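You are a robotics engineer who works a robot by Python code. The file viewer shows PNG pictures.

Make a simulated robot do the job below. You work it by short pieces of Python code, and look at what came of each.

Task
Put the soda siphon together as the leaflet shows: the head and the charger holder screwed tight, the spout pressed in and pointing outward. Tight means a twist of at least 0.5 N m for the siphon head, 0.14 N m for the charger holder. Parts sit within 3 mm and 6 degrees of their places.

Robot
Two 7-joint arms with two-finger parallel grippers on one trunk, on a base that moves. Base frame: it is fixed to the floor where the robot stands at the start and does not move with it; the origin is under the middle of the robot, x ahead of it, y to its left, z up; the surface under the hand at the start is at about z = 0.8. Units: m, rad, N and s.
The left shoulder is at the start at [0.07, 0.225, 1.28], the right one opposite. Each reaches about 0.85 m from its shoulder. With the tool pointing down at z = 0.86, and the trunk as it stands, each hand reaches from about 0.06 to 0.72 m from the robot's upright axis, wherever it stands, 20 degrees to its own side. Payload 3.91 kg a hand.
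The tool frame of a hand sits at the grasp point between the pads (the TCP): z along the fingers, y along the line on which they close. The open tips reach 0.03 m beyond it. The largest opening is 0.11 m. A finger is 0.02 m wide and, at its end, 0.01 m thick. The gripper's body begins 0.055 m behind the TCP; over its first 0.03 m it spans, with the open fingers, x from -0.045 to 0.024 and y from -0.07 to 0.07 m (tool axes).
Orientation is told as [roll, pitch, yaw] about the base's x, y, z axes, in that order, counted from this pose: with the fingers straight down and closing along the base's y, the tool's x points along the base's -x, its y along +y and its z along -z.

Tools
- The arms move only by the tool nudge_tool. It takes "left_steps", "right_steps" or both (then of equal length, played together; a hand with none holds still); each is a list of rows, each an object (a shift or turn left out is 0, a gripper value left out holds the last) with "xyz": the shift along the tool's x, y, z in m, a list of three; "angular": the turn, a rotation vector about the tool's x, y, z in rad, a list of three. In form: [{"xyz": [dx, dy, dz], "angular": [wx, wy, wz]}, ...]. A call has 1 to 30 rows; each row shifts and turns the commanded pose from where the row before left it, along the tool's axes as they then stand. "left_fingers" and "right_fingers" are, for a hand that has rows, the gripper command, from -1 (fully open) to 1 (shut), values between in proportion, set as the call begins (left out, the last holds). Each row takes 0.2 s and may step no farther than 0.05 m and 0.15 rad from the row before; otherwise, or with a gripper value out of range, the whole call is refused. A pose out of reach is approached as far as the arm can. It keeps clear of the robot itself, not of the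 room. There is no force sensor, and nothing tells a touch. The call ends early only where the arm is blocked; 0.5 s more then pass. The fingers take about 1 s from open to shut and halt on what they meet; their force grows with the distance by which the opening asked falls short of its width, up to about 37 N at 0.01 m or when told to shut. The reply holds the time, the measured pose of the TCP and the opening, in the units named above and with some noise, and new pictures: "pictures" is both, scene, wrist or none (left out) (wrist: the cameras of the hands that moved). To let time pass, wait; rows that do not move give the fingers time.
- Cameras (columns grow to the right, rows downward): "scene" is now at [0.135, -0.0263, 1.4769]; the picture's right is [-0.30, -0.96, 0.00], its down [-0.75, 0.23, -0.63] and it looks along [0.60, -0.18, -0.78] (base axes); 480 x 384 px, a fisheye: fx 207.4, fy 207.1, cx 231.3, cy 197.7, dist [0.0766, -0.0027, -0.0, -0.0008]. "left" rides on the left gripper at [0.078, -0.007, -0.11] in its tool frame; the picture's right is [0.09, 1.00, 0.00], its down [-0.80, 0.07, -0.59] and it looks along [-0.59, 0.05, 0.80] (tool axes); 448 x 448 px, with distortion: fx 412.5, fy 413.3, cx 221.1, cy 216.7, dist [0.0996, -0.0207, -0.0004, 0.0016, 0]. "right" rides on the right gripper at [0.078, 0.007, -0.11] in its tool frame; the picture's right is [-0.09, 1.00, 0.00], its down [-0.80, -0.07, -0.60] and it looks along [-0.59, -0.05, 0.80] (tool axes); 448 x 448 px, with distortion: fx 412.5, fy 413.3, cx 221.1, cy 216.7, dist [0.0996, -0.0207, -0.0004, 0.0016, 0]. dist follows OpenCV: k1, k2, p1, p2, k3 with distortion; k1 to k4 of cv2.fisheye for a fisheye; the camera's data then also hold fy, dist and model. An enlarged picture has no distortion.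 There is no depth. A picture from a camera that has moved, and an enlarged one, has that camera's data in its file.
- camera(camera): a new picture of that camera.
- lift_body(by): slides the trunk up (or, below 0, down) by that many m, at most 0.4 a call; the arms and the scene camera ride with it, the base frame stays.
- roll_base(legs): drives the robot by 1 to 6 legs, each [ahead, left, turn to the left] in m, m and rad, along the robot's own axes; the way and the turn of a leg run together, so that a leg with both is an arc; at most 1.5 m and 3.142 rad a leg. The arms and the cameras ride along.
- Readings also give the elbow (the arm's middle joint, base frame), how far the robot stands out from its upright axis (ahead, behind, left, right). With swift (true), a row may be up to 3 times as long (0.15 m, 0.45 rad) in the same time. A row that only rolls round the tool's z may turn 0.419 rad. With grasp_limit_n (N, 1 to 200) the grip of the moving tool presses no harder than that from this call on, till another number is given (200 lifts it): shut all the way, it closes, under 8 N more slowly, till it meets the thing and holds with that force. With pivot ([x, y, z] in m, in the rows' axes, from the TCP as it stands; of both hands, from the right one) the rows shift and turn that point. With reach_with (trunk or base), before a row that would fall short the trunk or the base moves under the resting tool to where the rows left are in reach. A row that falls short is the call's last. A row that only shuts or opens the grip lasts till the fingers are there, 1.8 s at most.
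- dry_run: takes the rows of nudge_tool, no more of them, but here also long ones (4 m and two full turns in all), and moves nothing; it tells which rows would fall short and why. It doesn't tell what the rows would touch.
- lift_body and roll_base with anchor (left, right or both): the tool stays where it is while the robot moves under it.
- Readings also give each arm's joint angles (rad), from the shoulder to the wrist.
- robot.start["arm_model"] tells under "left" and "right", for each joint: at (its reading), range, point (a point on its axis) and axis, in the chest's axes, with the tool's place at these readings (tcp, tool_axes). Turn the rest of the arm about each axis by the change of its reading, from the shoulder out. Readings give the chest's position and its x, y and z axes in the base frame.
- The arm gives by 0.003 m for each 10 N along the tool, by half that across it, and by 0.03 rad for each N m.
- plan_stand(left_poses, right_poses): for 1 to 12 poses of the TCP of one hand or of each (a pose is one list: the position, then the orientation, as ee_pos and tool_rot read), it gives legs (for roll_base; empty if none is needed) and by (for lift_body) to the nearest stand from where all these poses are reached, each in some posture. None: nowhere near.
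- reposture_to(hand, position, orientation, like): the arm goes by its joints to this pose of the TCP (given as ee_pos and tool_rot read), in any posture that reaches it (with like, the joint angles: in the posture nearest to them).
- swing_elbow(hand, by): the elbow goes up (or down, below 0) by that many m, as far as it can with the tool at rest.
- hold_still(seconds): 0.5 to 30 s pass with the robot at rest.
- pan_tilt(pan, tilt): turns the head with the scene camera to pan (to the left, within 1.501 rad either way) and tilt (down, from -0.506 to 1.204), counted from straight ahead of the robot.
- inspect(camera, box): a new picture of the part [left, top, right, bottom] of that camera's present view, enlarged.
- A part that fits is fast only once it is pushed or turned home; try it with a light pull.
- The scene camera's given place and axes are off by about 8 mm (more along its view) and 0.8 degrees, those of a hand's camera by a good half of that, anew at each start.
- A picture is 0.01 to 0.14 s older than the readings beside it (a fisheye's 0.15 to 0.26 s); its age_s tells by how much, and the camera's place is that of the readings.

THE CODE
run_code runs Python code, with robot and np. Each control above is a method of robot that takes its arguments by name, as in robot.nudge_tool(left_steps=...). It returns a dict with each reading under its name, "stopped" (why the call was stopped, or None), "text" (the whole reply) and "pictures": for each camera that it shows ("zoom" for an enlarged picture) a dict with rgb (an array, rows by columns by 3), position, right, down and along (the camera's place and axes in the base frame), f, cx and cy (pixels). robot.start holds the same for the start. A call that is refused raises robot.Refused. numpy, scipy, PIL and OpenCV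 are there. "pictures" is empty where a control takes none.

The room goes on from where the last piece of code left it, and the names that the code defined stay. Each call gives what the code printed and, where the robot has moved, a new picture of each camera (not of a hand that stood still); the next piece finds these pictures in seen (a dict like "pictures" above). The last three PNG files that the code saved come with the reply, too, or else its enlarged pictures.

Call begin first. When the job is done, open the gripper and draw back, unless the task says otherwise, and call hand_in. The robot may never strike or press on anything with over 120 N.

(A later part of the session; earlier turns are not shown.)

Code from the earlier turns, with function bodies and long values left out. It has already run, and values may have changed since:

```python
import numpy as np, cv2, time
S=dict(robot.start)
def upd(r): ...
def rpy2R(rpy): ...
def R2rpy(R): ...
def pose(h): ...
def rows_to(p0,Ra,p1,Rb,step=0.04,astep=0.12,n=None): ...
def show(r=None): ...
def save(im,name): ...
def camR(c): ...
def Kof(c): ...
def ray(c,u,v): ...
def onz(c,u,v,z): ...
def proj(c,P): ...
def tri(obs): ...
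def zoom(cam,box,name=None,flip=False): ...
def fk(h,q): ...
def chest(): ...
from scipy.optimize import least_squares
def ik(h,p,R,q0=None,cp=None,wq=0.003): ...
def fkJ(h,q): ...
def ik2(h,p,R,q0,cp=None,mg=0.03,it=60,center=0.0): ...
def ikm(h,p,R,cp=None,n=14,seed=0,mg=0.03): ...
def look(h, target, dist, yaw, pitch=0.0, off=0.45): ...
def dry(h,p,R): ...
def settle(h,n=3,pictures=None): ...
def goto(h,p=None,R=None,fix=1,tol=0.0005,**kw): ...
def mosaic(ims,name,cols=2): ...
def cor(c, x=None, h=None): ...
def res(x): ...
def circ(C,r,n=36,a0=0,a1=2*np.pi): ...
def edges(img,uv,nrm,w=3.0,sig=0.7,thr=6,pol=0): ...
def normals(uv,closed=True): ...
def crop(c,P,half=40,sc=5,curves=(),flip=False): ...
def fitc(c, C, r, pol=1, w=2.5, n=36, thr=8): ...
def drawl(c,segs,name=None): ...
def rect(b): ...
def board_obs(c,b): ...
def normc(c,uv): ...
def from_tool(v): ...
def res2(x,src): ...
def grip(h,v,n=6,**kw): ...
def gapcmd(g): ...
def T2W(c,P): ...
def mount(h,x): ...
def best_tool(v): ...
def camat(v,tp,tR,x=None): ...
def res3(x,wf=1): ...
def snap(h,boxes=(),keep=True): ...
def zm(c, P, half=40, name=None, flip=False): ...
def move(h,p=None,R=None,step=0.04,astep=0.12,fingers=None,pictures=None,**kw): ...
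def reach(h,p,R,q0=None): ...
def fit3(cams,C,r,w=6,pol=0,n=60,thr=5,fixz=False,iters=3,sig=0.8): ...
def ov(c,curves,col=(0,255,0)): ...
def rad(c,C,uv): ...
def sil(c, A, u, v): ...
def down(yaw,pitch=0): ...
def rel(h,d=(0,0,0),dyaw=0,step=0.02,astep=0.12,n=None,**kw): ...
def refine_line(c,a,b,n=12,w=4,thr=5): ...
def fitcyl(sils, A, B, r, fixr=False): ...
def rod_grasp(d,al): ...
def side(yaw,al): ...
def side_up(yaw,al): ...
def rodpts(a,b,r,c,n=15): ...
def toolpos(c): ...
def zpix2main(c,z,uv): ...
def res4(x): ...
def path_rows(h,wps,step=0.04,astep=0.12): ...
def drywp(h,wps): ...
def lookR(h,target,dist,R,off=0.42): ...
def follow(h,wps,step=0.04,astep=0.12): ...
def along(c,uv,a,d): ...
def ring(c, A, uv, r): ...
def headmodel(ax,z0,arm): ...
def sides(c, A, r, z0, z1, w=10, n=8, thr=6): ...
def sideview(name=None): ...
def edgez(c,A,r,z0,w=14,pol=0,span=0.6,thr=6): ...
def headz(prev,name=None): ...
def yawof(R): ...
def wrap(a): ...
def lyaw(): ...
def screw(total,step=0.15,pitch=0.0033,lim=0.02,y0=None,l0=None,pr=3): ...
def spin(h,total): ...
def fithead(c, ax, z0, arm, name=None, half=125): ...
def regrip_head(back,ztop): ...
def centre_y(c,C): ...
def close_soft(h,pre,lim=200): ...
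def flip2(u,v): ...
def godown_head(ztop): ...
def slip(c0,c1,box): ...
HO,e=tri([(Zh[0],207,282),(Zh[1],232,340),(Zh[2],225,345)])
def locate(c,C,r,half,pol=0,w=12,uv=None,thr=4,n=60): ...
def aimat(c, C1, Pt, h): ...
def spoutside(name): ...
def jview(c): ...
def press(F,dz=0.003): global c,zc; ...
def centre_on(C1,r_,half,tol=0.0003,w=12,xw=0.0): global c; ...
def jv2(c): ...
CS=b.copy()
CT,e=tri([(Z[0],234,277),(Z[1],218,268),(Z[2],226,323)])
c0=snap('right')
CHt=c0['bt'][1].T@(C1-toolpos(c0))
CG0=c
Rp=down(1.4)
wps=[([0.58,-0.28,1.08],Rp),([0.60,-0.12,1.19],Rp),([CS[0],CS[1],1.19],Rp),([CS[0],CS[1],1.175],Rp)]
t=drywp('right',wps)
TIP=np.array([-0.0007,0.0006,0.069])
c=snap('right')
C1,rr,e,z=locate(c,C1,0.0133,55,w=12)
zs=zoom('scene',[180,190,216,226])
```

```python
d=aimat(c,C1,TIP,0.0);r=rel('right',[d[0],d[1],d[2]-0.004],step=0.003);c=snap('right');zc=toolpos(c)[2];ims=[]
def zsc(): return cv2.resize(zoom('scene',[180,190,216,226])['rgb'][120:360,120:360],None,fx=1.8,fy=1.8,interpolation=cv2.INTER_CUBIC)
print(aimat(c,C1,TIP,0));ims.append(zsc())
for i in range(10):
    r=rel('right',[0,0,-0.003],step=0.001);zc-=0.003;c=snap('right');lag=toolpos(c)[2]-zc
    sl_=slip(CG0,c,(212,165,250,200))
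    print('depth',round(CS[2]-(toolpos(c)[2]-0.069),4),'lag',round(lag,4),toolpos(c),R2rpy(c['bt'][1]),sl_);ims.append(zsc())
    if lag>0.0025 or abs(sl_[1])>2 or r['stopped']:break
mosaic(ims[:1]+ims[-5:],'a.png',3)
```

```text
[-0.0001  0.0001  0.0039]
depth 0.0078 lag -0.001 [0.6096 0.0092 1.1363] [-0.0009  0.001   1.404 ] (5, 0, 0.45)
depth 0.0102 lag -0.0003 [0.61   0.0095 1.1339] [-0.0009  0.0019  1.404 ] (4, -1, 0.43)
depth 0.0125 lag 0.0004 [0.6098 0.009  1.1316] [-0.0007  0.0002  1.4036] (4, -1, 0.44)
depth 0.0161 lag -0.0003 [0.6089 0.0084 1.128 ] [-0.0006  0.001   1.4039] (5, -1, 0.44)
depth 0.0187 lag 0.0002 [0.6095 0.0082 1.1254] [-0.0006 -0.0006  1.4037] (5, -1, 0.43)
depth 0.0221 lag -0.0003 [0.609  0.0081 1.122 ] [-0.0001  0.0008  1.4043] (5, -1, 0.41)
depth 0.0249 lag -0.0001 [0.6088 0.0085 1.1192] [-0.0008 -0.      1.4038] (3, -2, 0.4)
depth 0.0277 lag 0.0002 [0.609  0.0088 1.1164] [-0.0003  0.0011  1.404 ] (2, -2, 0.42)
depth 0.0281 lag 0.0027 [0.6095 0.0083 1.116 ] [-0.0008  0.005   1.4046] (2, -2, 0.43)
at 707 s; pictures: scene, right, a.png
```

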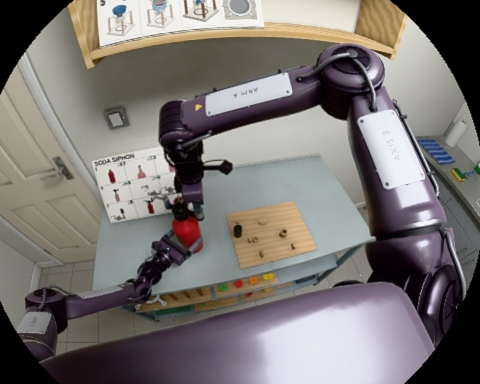

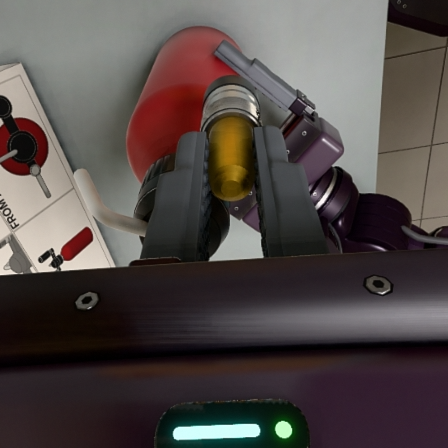

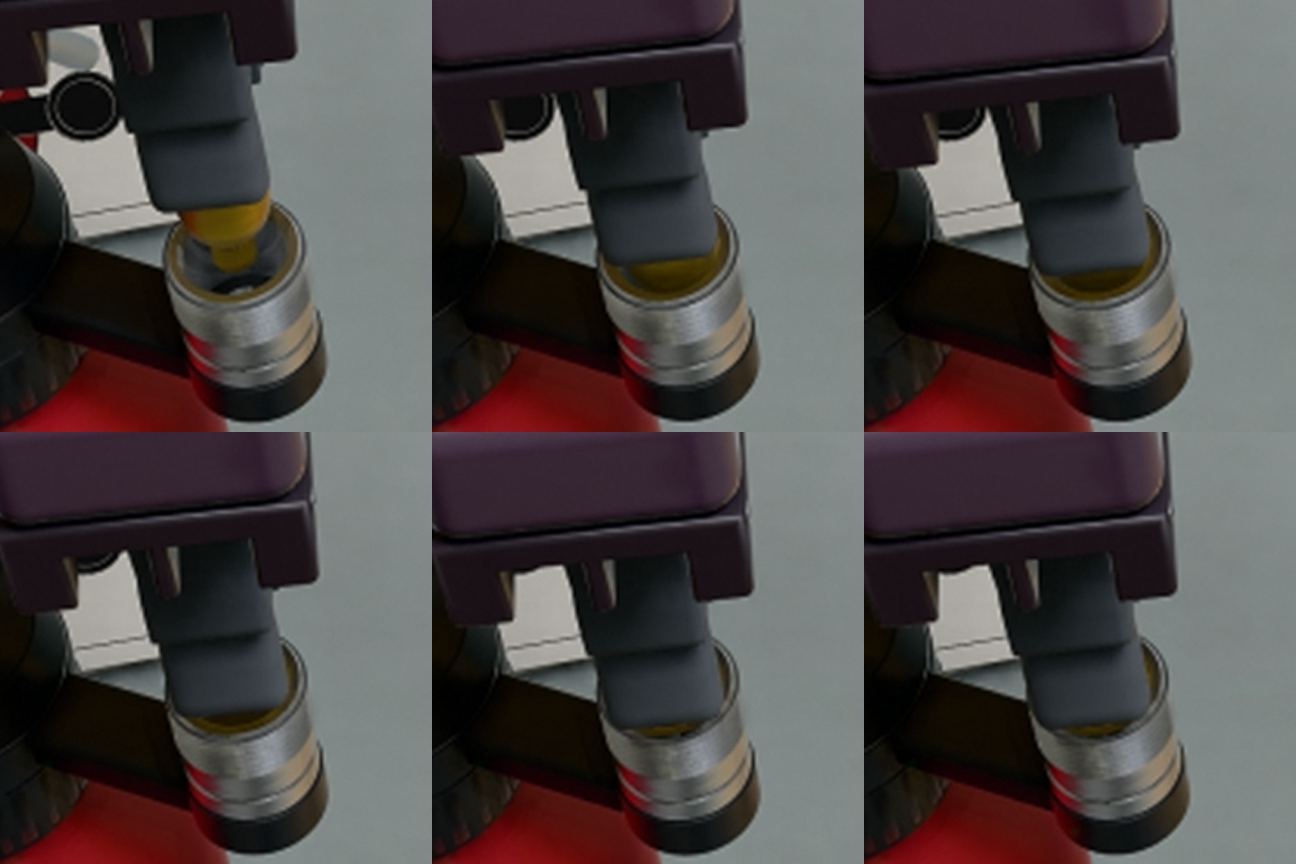

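```python
r=rel('right',[0,0,0.002]);print(grip('right',gapcmd(0.04),6))
c=snap('right');z0=zm(c,CS+[0,0,0.02],70)
r=rel('right',[0,0,0.06],step=0.012);grip('right',-1,3,grasp_limit_n=200)
CS=C1.copy();KV=[];ims=[z0['rgb']]
for yaw,pt,d in[(1.4,-0.05,0.25),(2.0,-0.9,0.29)]:
    p,R=look('right',CS+[0,0,0.015],d,yaw,pt,0.42);print(p,reach('right',p,R))
    r=move('right',p,R);c=snap('right');KV.append(c);c['z']=zm(c,CS+[0,0,0.005],70);ims+=[c['z']['rgb']]
    if r['err']>0.008:break
mosaic(ims[:2],'a.png',2);save(cv2.resize(ims[2][::-1,::-1],None,fx=2,fy=2,interpolation=cv2.INTER_CUBIC),'b.png');show()
```

```text
0.0401
[ 0.6006 -0.0191  1.2068] (np.float64(0.0001), array([ 2.17,  0.37, -1.99,  1.72, -1.24,  0.52,  1.51]))
[ 0.6652 -0.125   1.1547] (np.float64(0.0001), array([ 1.88,  0.65, -2.24,  1.24, -0.8 ,  1.25,  0.47]))
left [0.6416, 0.077, 0.8878] [-0.002, 1.419, 2.27] gap 0.093 q [0.735, 0.565, -1.904, 1.215, 0.742, 0.218, -2.014]
right [0.666, -0.1233, 1.1567] [-0.006, -0.907, 1.998] gap 0.1099 q [1.876, 0.672, -2.201, 1.267, -0.827, 1.229, 0.466]
t 717.1 stopped None
at 717 s; pictures: scene, right, a.png, b.png
```

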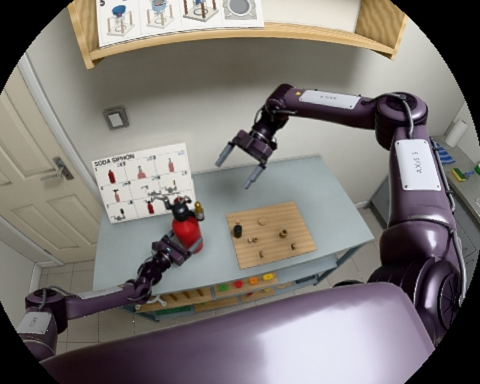

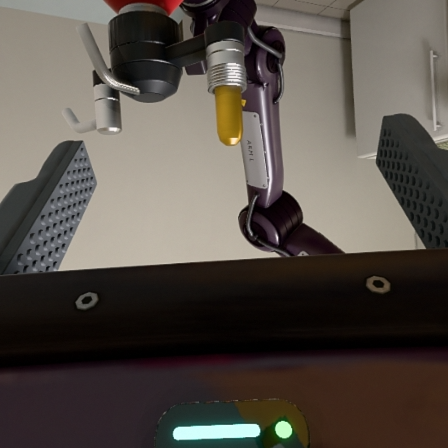

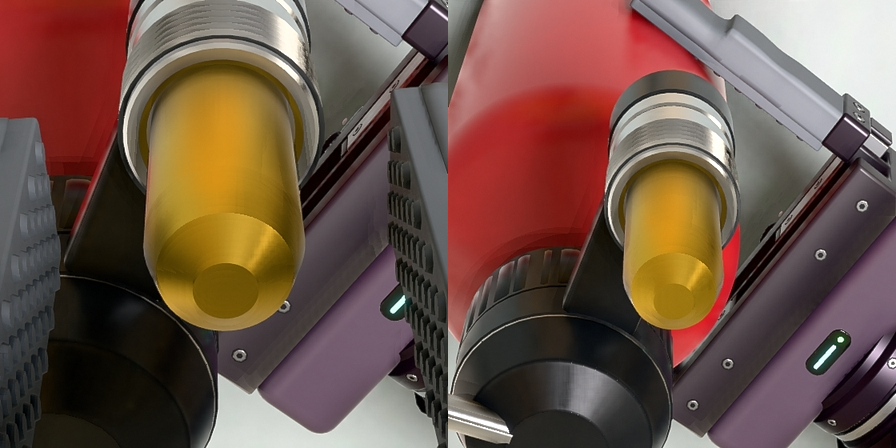

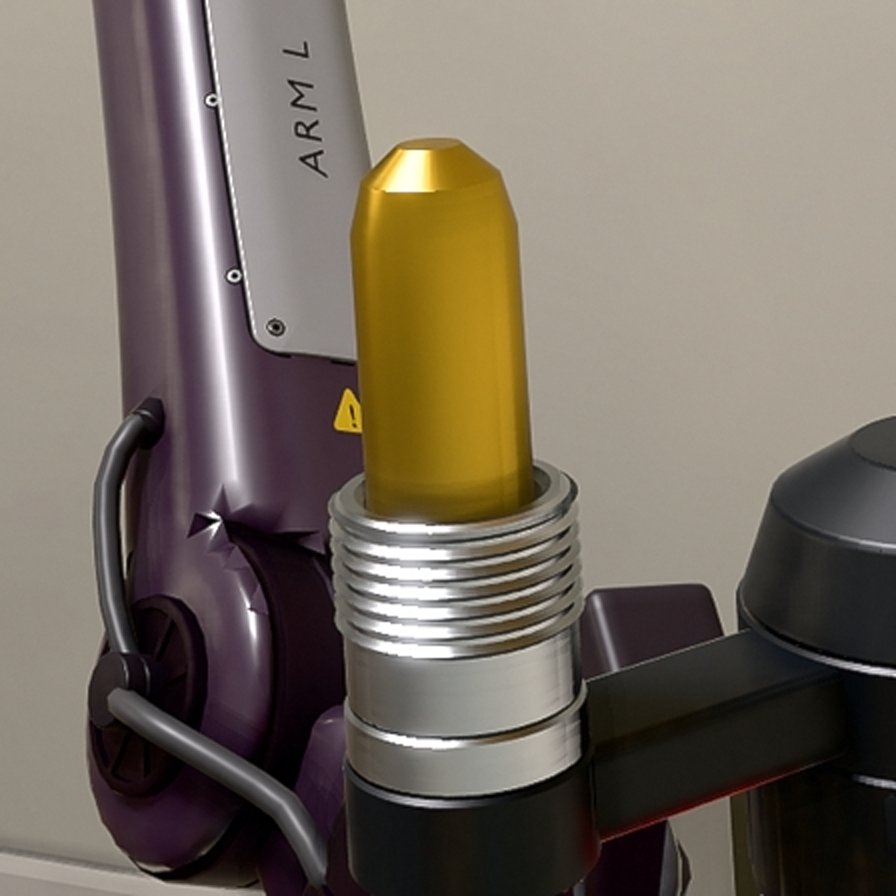

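```python
Rg=down(2.0);pg=np.r_[HO[:2],0.8615]
print(follow('right',[([0.64,-0.14,1.08],down(2.0,-0.3)),(pg+[0,0,0.08],Rg)]));grip('right',gapcmd(0.056),4)
c=snap('right');print(toolpos(c)-pg)
r=rel('right',pg+[0,0,0.045]-toolpos(c),step=0.012);c=snap('right');print(toolpos(c)-pg,R2rpy(c['bt'][1]))
C1,rr,e,z=locate(c,HO,0.0132,70,w=14,thr=2);print(C1,rr,e)
save(cv2.resize(ov(z,[circ(C1,rr),circ(C1-[0,0,0.004],0.017)]),None,fx=2,fy=2),'a.png')
```

```text
True
[ 0.0001 -0.0018  0.08  ]
[0.0013 0.0006 0.0458] [-0.0013 -0.0066  2.0045]
[ 0.6326 -0.1247  0.8654] 0.013159077007331066 0.06104589066970091
at 724 s; pictures: scene, right, a.png
```

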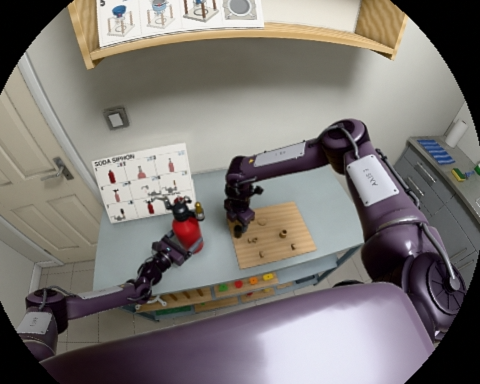

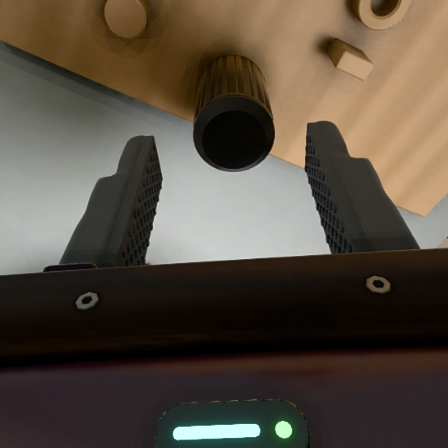

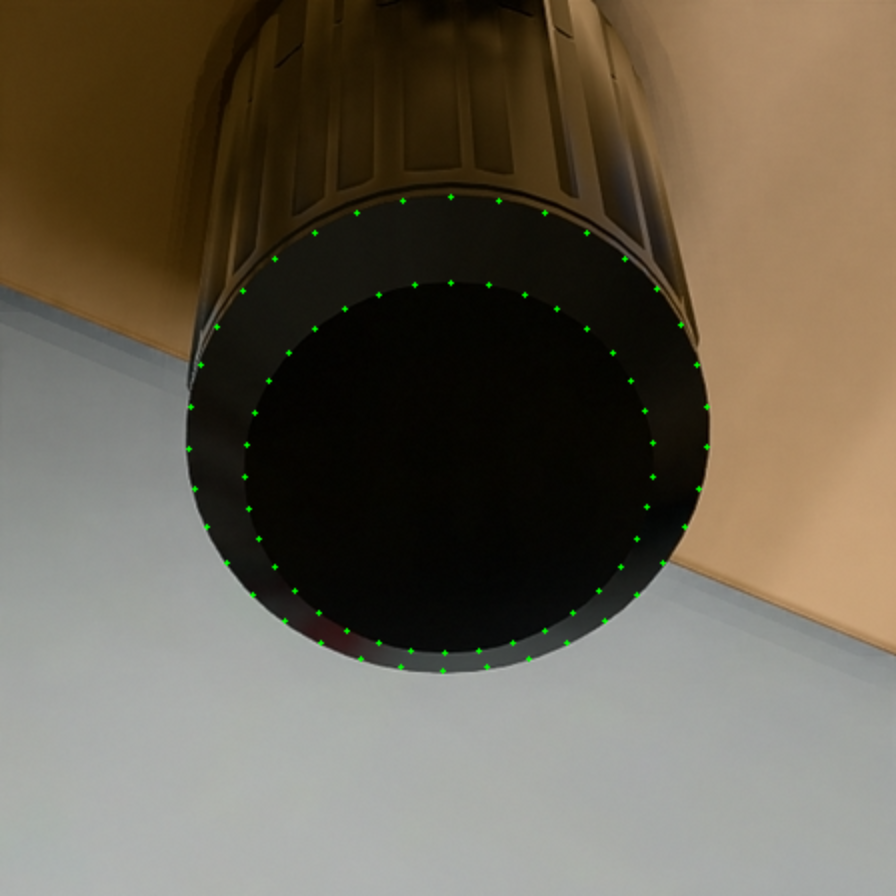

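```python
pg=np.r_[(0.6*C1+0.4*HO)[:2],pg[2]]
r=move('right',pg+[0,0,0.012],Rg,step=0.01);c=snap('right');print(toolpos(c)-pg,R2rpy(c['bt'][1]))
r=rel('right',pg-toolpos(c),step=0.004);c=snap('right');print(toolpos(c)-pg,R2rpy(c['bt'][1]))
C1,rr,e,z=locate(c,C1,0.0132,75,w=20,thr=2);print(C1,rr,e,c['bt'][1].T@(C1-toolpos(c)))
z=zm(c,np.r_[C1[:2],0.84],100)
save(cv2.resize(ov(z,[circ(C1,0.0132),circ(C1-[0,0,0.004],0.017),circ(np.r_[C1[:2],0.8085],0.017)]),None,fx=2,fy=2),'a.png')
```

```text
[0.0005 0.0002 0.0104] [ 0.0057 -0.0002  1.9975]
[ 0.0009 -0.0012  0.0009] [0.0053 0.0003 1.9967]
[ 0.6332 -0.1259  0.8654] 0.013111905614139198 0.08989379536212536 [-0.001   0.0002 -0.003 ]
at 728 s; pictures: scene, right, a.png
```

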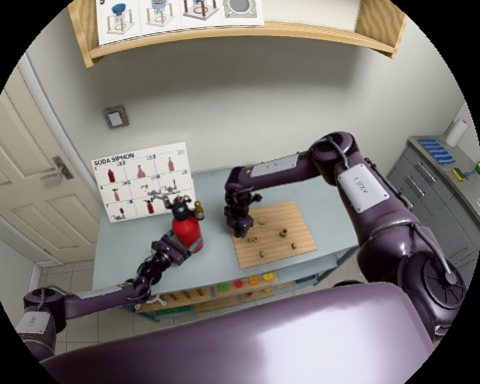

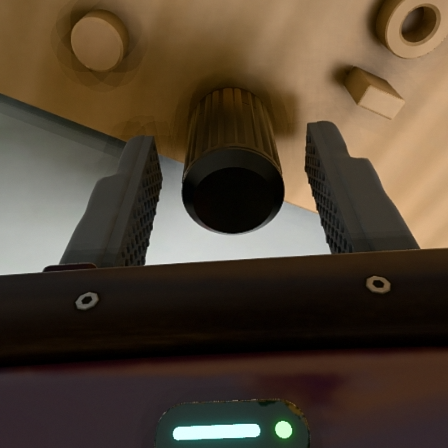

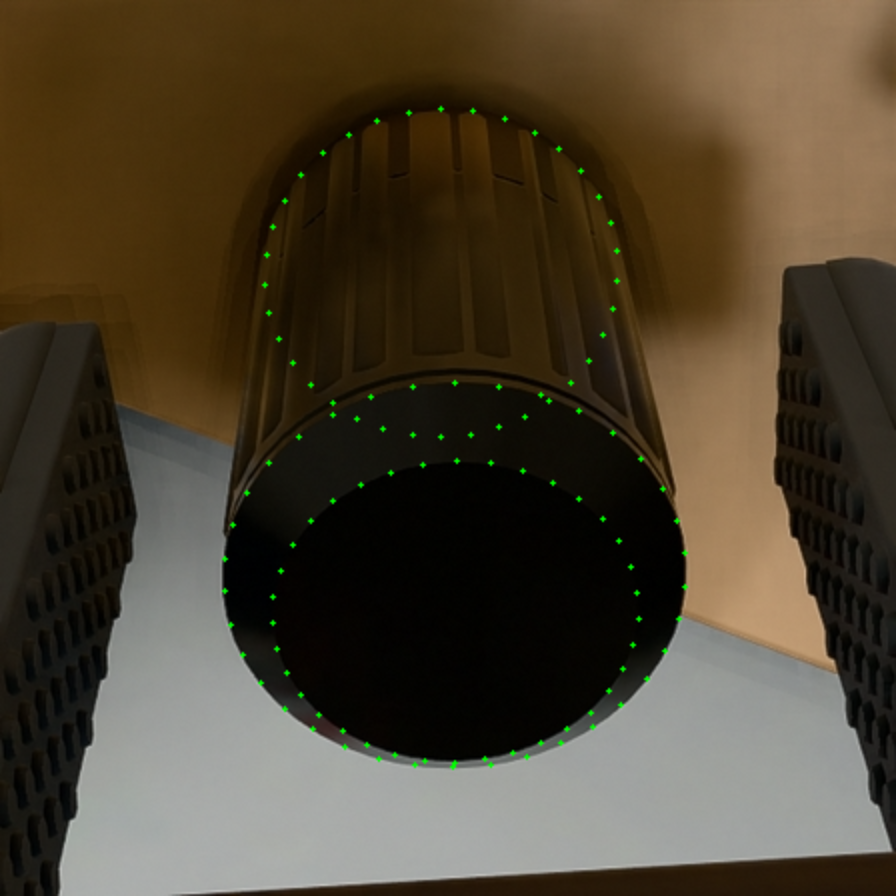

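```python
r=rel('right',c['bt'][1]@np.array([-0.0009,0.0002,0]));c=snap('right')
C1,rr,e,z=locate(c,C1,0.0132,75,w=14,thr=2);print(c['bt'][1].T@(C1-toolpos(c)))
close_soft('right',0.042)
c0=snap('right');C1,rr,e,z=locate(c0,C1,0.0132,75,w=14,thr=2);HOt=c0['bt'][1].T@(C1-toolpos(c0));print(HOt,rr,e,R2rpy(c0['bt'][1]),c0['bt'][1].T@[0,0,-1])
r=rel('right',[0,0,0.025],step=0.003)
r=rel('right',[0,0,0.03],step=0.01)
c=snap('right');show();OG0=c
mosaic([c0['rgb'],c['rgb']],'a.png')
zs=zoom('scene',[215,195,265,245],'b.png')
```

```text
[-0.      0.     -0.0027]
[0.0421, 0.0331, 0.0328]
[ 0.0004  0.0001 -0.0038] 0.013014890479480646 0.09904308846894833 [0.0049 0.0053 1.9974] [-0.0053 -0.0049  1.    ]
left [0.6417, 0.0769, 0.8877] [-0.002, 1.42, 2.27] gap 0.093 q [0.744, 0.574, -1.908, 1.234, 0.737, 0.211, -2.018]
right [0.6322, -0.1238, 0.9175] [0.005, 0.006, 1.997] gap 0.0328 q [1.55, 0.459, -2.152, 1.431, -0.986, 0.052, 0.567]
t 737.7 stopped None
at 738 s; pictures: scene, right, a.png, b.png
```

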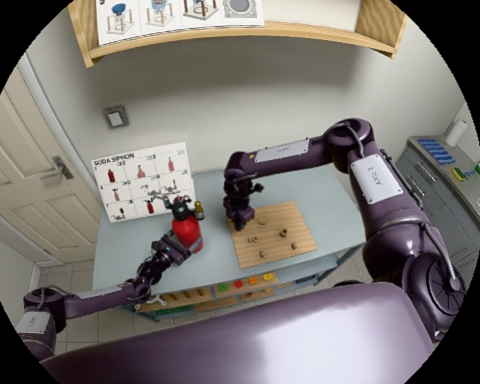

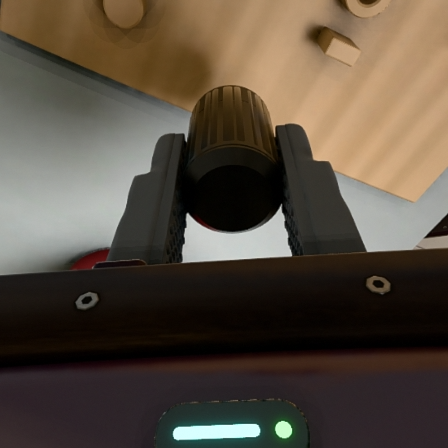

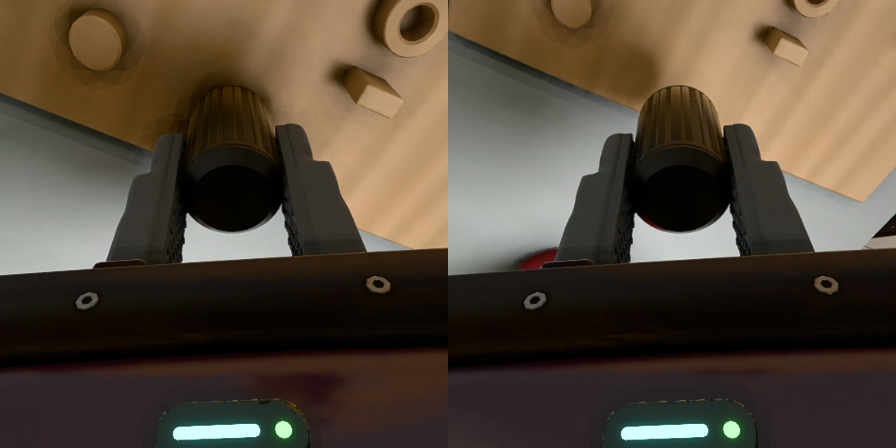

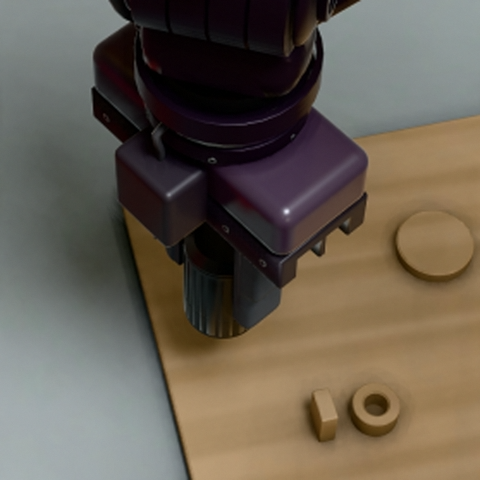

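```python
HB=np.array([0,0,0.0535]);Rp=down(4.75)
wps=[([0.63,-0.13,1.08],down(2.8)),([0.61,-0.10,1.20],down(4.75)),([CS[0],CS[1],1.20],Rp),([CS[0],CS[1],1.183],Rp)]
t=drywp('right',wps);print(t)
if 'every row' in t:print(follow('right',wps))
c=snap('right');print(toolpos(c)-CS,R2rpy(c['bt'][1]))
z=zm(c,CS+[0,0,0.02],62)
save(cv2.resize(ov(z,[circ(CS,0.0125),circ(toolpos(c)+c['bt'][1]@HB,0.017,40)]),None,fx=2,fy=2),'a.png')
zs=zoom('scene',[175,182,220,227],'b.png');show()
```

```text
every row is in reach
True
[-0.0007  0.0003  0.1074] [ 0.0044 -0.0001 -1.5298]
left [0.6407, 0.0773, 0.8873] [-0.002, 1.421, 2.27] gap 0.093 q [0.737, 0.565, -1.904, 1.215, 0.74, 0.218, -2.014]
right [0.6079, 0.0092, 1.183] [0.004, 0.0, -1.531] gap 0.0328 q [2.185, 0.206, -2.086, 1.66, -1.143, 0.557, -1.763]
t 746.0 stopped None
at 746 s; pictures: scene, right, a.png, b.png
```

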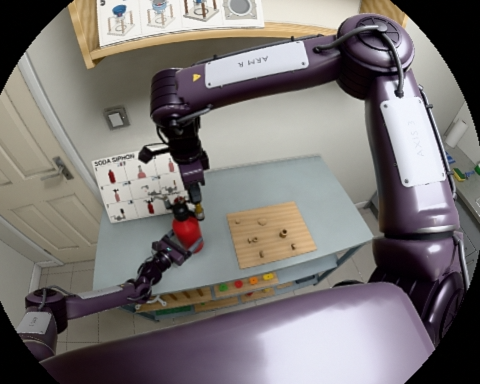

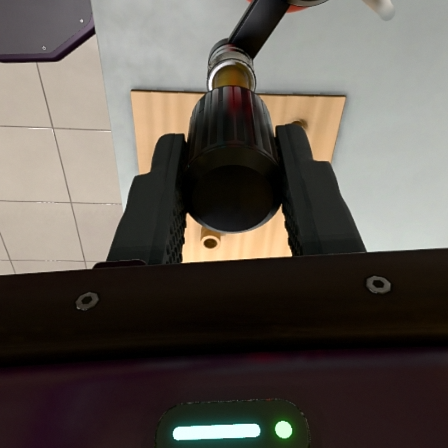

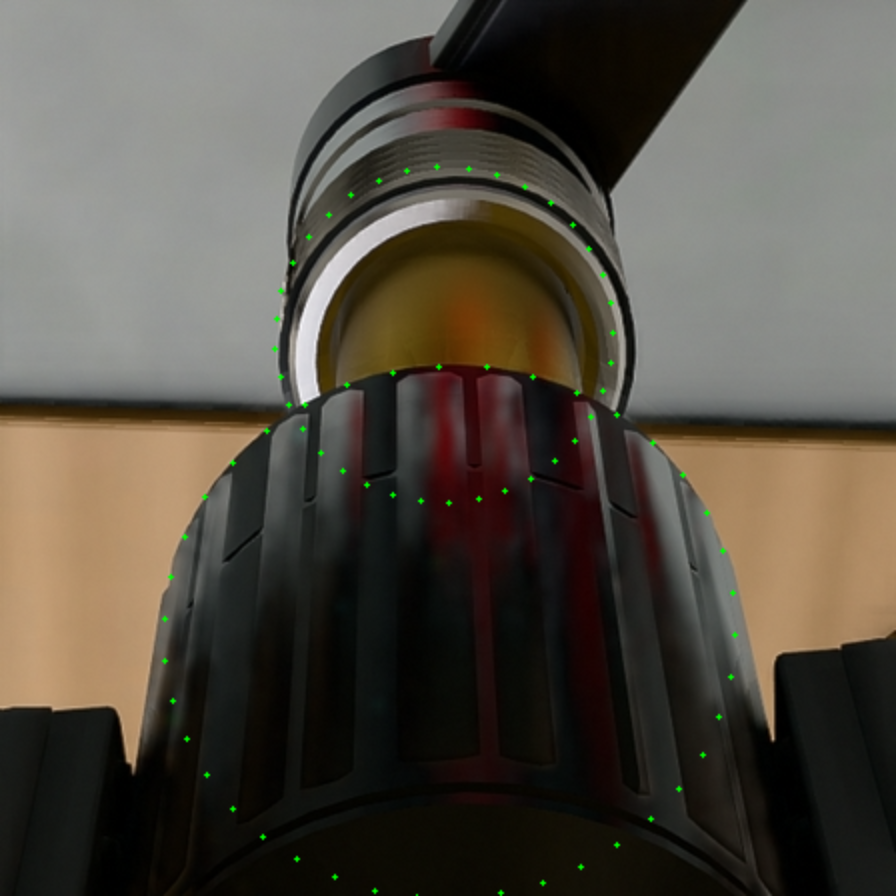

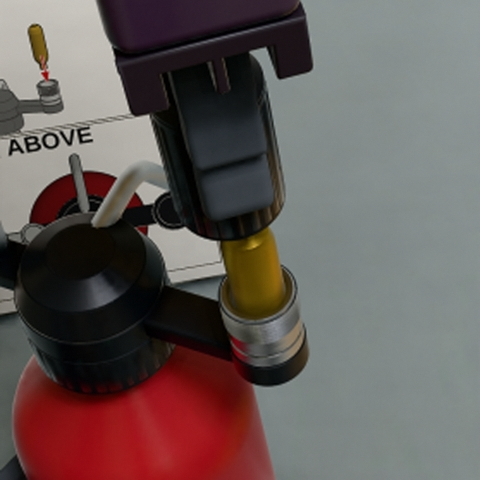

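```python
def arcfit(z,C,r_,span=1.3,w=8,pol=0):
    C=np.array(C,float)
    for it in range(3):
        a=np.arctan2(*(z['position']-C)[[1,0]]);P=circ(C,r_,31,a-span,a+span);uv=proj(z,P);nr=normals(uv,False);nr*=np.sign(((uv-proj(z,C)[0])*nr).sum(1))[:,None]
        e,ok=edges(z['rgb'],uv,nr,max(2.5,w/(1+it)),pol=pol);pts=np.array([onz(z,*p,C[2]) for p in e[ok]])
        s=least_squares(lambda x:np.linalg.norm(pts[:,:2]-x,axis=1)-r_,C[:2],loss='cauchy',f_scale=0.0002,x_scale=0.001);C=np.r_[s.x,C[2]]
    return C,np.median(np.abs(s.fun)),ok.sum()
C1,e,n=arcfit(z,onz(z,457/2,359/2,CS[2]),0.0125,w=4,pol=-1);print(C1,e,n,aimat(c,C1,HB,0))
r=rel('right',aimat(c,C1,HB,0.045),step=0.004);c=snap('right');z=zm(c,CS+[0,0,0.01],50)
C1,e,n=arcfit(z,C1,0.0125,span=1.1,w=12,pol=-1);print(C1,e,n,aimat(c,C1,HB,0))
save(cv2.resize(ov(z,[circ(C1,0.0125),circ(toolpos(c)+c['bt'][1]@HB,0.017,40)]),None,fx=2,fy=2),'a.png')
zs=zoom('scene',[180,188,216,224]);save(cv2.resize(zs['rgb'][90:390,90:390],None,fx=3,fy=3,interpolation=cv2.INTER_CUBIC),'b.png')
```

```text
[0.6094 0.0084 1.0751] 5.229009798095319e-05 31 [ 0.0013 -0.0015 -0.0539]
[0.6096 0.0077 1.0751] 0.0001202126049912218 31 [ 0.0006 -0.0013 -0.0446]
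at 748 s; pictures: scene, right, a.png, b.png
```

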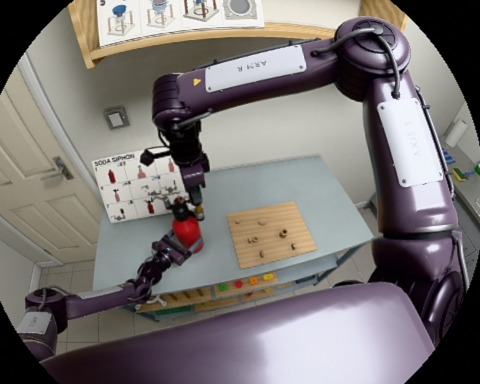

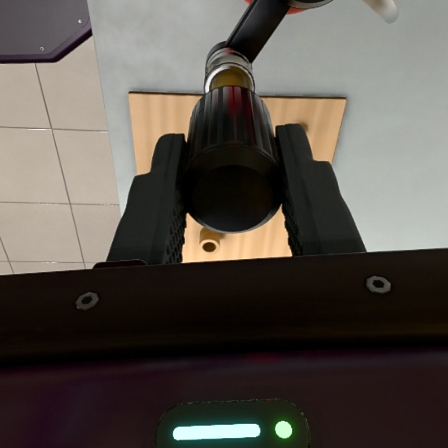

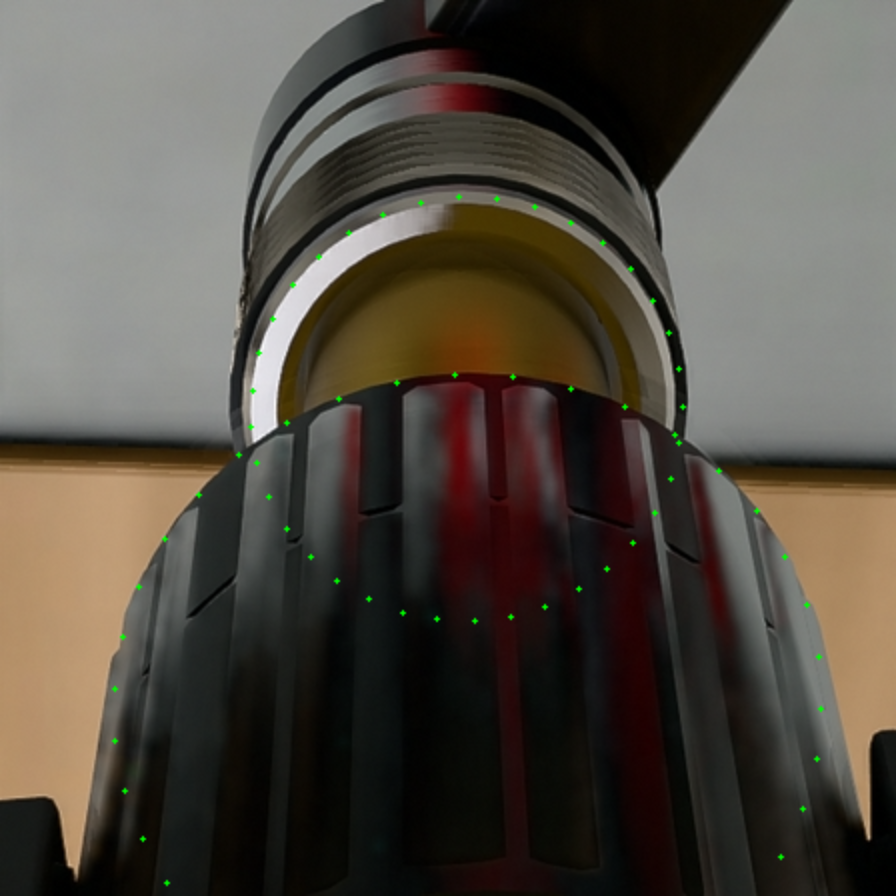

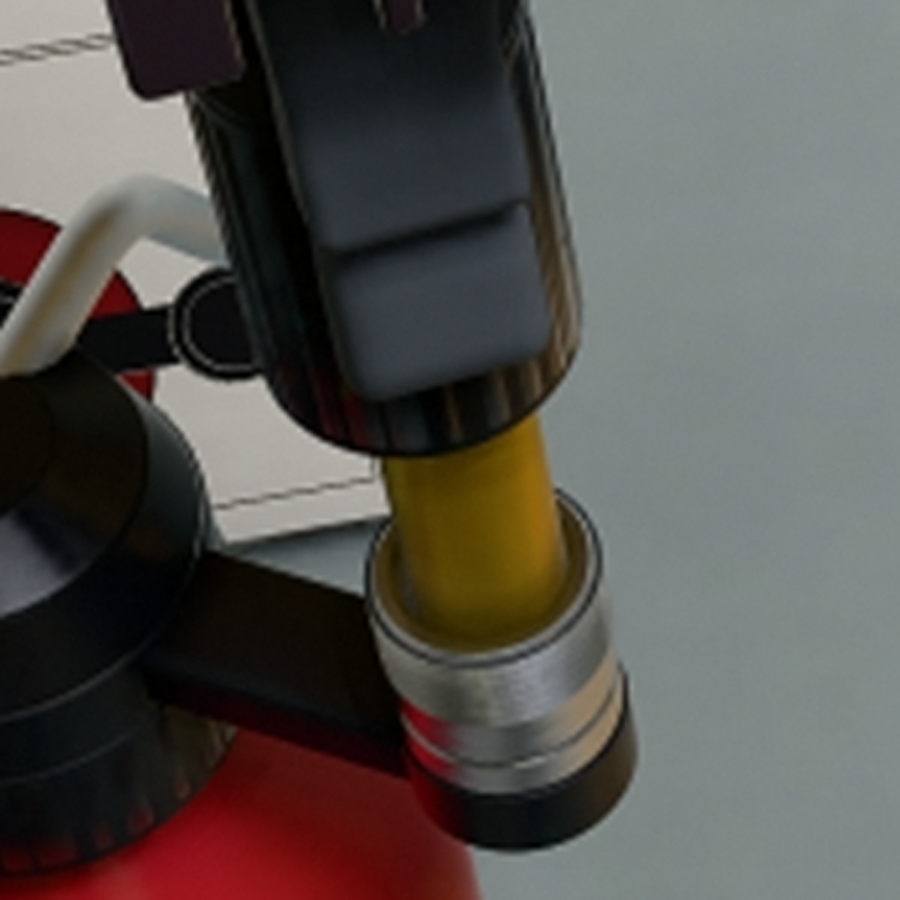

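```python
r=rel('right',[0.0002,-0.0012,-0.0196],step=0.003);c=snap('right');print(aimat(c,C1,HB,0))
z=zm(c,CS+[0,0,0.005],45);ims=[z['rgb']]
r=rel('right',[0,0,-0.019],step=0.003);c=snap('right');print(aimat(c,C1,HB,0),R2rpy(c['bt'][1]))
z=zm(c,CS+[0,0,0.0],50);ims.append(z['rgb'])
mosaic(ims,'a.png')
zs=zoom('scene',[180,190,216,226]);save(cv2.resize(zs['rgb'][90:390,90:390],None,fx=3,fy=3,interpolation=cv2.INTER_CUBIC),'b.png')
```

```text
[ 0.0006  0.0009 -0.0235]
[ 0.0016  0.0001 -0.0064] [ 0.0047 -0.0001 -1.5286]
at 752 s; pictures: scene, right, a.png, b.png
```

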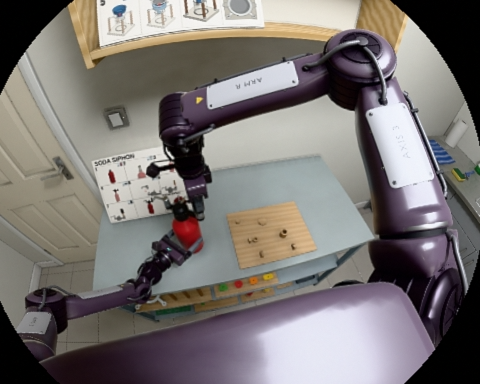

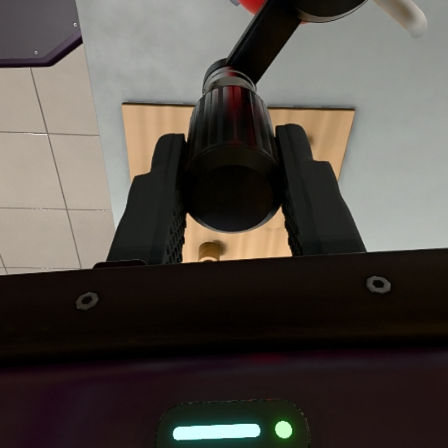

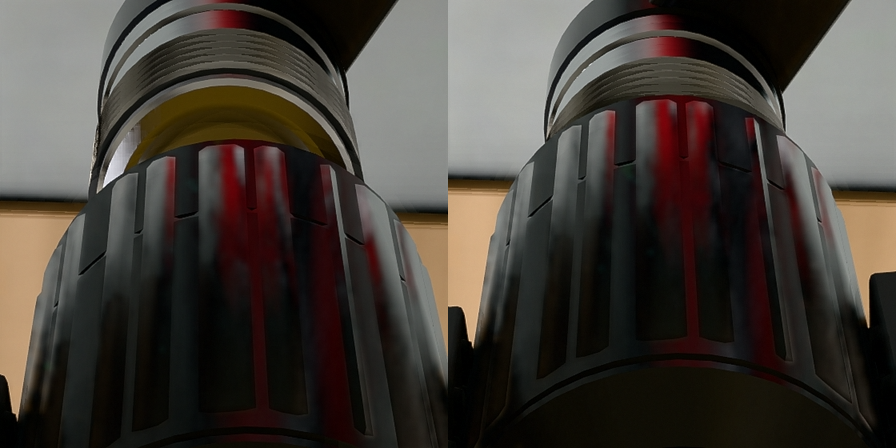

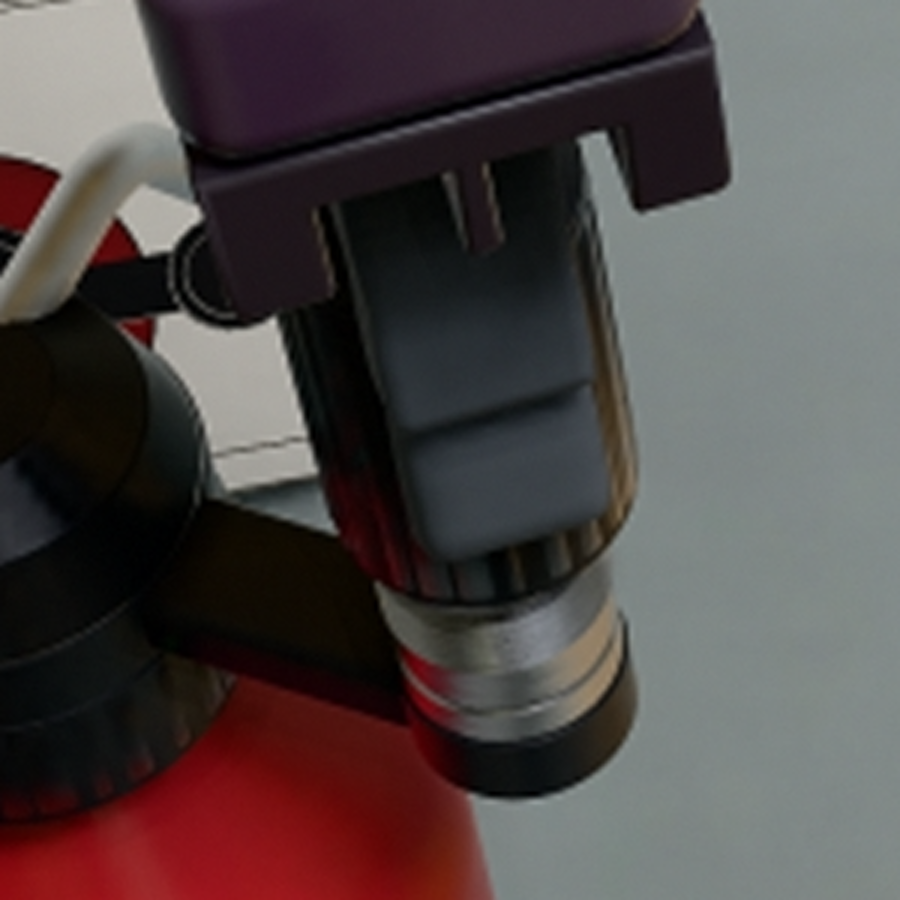

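```python
zc=toolpos(c)[2];ims=[]
def zsc(): return cv2.resize(zoom('scene',[180,190,216,226])['rgb'][150:390,130:370],None,fx=1.8,fy=1.8,interpolation=cv2.INTER_CUBIC)
for i in range(10):
    r=rel('right',[0,0,-0.002],step=0.001);zc-=0.002;c=snap('right');lag=toolpos(c)[2]-zc
    print('depth',round(CS[2]-(toolpos(c)[2]-0.0535),4),'lag',round(lag,4),toolpos(c),R2rpy(c['bt'][1]));ims.append(zsc())
    if lag>0.0025 or r['stopped']:break
mosaic(ims[-6:],'a.png',3);mosaic([OG0['rgb'],c['rgb']],'b.png')
```

```text
depth -0.0042 lag -0.0002 [0.6088 0.0085 1.1328] [ 0.0042 -0.0004 -1.5296]
depth -0.0023 lag -0.0 [0.6091 0.0077 1.1309] [ 0.0047 -0.0003 -1.5289]
depth 0.0001 lag -0.0005 [0.6089 0.0078 1.1285] [ 0.0044  0.     -1.5297]
depth 0.0024 lag -0.0008 [0.6089 0.0078 1.1262] [-0.0057 -0.0047 -1.5297]
depth 0.0038 lag -0.0002 [0.607  0.0079 1.1248] [-0.0035 -0.0022 -1.53  ]
depth 0.0065 lag -0.0009 [0.6079 0.0066 1.1221] [ 0.0016 -0.0007 -1.5301]
depth 0.0066 lag 0.0011 [0.6082 0.0068 1.122 ] [-0.0007  0.0015 -1.5282]
depth 0.0067 lag 0.003 [0.6079 0.007  1.1219] [ 0.001   0.0012 -1.5284]
at 762 s; pictures: scene, right, a.png, b.png
```

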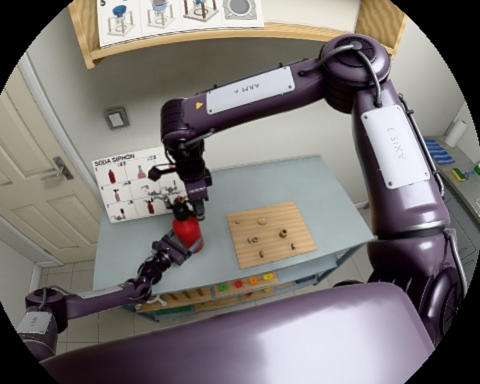

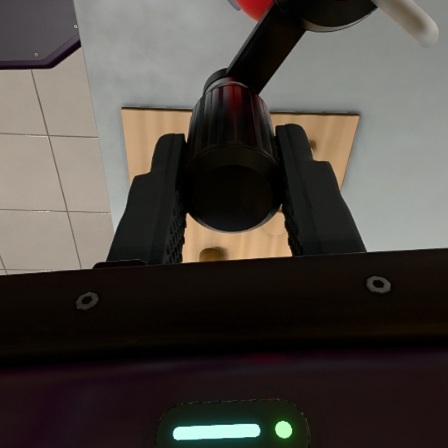

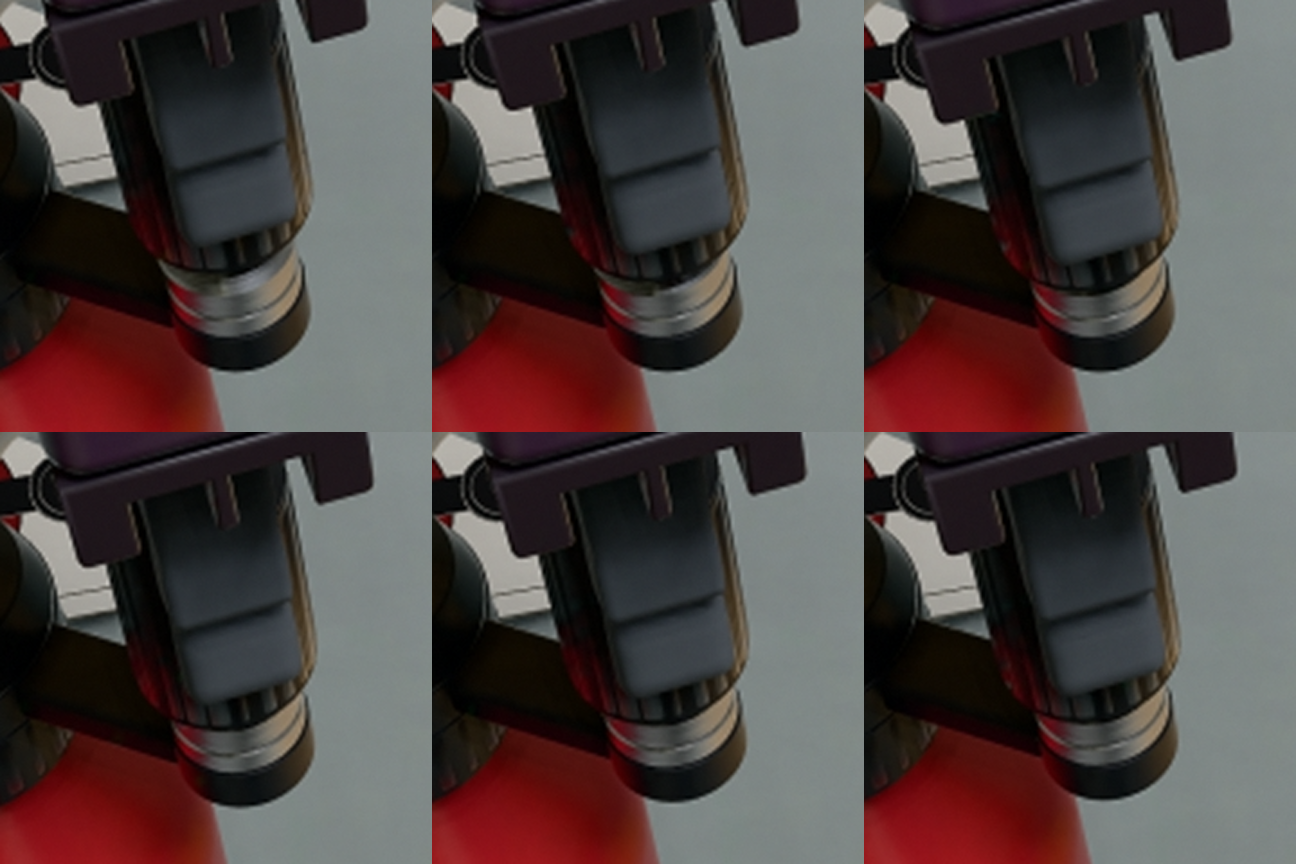

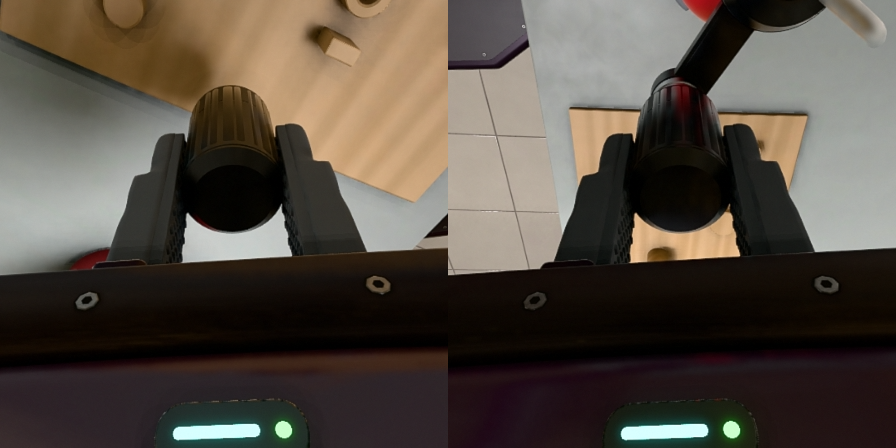

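```python
r=rel('right',[0,0,0.0012]);grip('right',1,3,grasp_limit_n=26)
def screw2(total,step=0.1,pitch=0.0025,y0=None,base=None,lim=0.006,nb=8,pr=5):
    y0=yawof(pose('right')[1]) if y0 is None else y0;done=0;log=[];why='end'
    while done<total-1e-6:
        a=min(step,total-done);r=upd(robot.nudge_tool(right_steps=[{'xyz':[0,0,pitch*a/2/np.pi],'angular':[0,0,a]},{}]));done+=a
        p,R=pose('right');log.append((done,wrap(yawof(R)-(y0-done)),lyaw(),*p));L=np.array(log)
        b=base if base is not None else (L[:nb,1].mean() if len(L)>nb else None)
        if r['stopped']:why=r['stopped'];break
        if S['right_joint angles'][6]>2.85:why='range';break
        if L[-1,1]>0.022 or (b is not None and len(L)>=3 and L[-3:,1].mean()-b>lim):why='twist';break
    for i in range(0,len(L),pr):print(f'{L[i:i+pr,0].max():.2f} lag {L[i:i+pr,1].mean():.4f} left {L[i:i+pr,2].mean():.4f}',L[i:i+pr,3:].mean(0),L[i:i+pr,1].round(3))
    print(why,done,S['right_joint angles'][6]);return done,y0-done,L,why
TOT=0
done,ycmd,L,why=screw2(4.5);TOT+=done
c=snap('right');mosaic([OG0['rgb'],c['rgb']],'b.png');save(zsc(),'a.png')
```

```text
0.50 lag -0.0010 left -2.4439 [0.608  0.0071 1.1219] [ 0.001 -0.002  0.002 -0.003 -0.003]
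1.00 lag 0.0028 left -2.4435 [0.609  0.0072 1.1207] [0.006 0.004 0.004 0.    0.   ]
1.50 lag 0.0022 left -2.4426 [0.6083 0.0063 1.122 ] [ 0.006  0.002  0.003 -0.003  0.003]
2.00 lag 0.0009 left -2.4438 [0.6085 0.0081 1.1215] [ 0.001  0.001 -0.001  0.001  0.003]
2.50 lag -0.0010 left -2.4424 [0.6093 0.0077 1.1215] [-0.001  0.002 -0.002 -0.    -0.003]
3.00 lag -0.0016 left -2.4421 [0.6086 0.0076 1.1209] [-0.001 -0.002 -0.002 -0.002 -0.   ]
3.50 lag 0.0008 left -2.4429 [0.6094 0.0086 1.1213] [-0.001 -0.     0.003  0.003 -0.   ]
4.00 lag 0.0026 left -2.4442 [0.6084 0.0075 1.1212] [ 0.007 -0.001  0.002  0.005  0.001]
4.50 lag -0.0016 left -2.4444 [0.6087 0.0074 1.1206] [-0.002 -0.    -0.002 -0.001 -0.002]
end 4.5 2.655
at 791 s; pictures: scene, right, b.png, a.png
```

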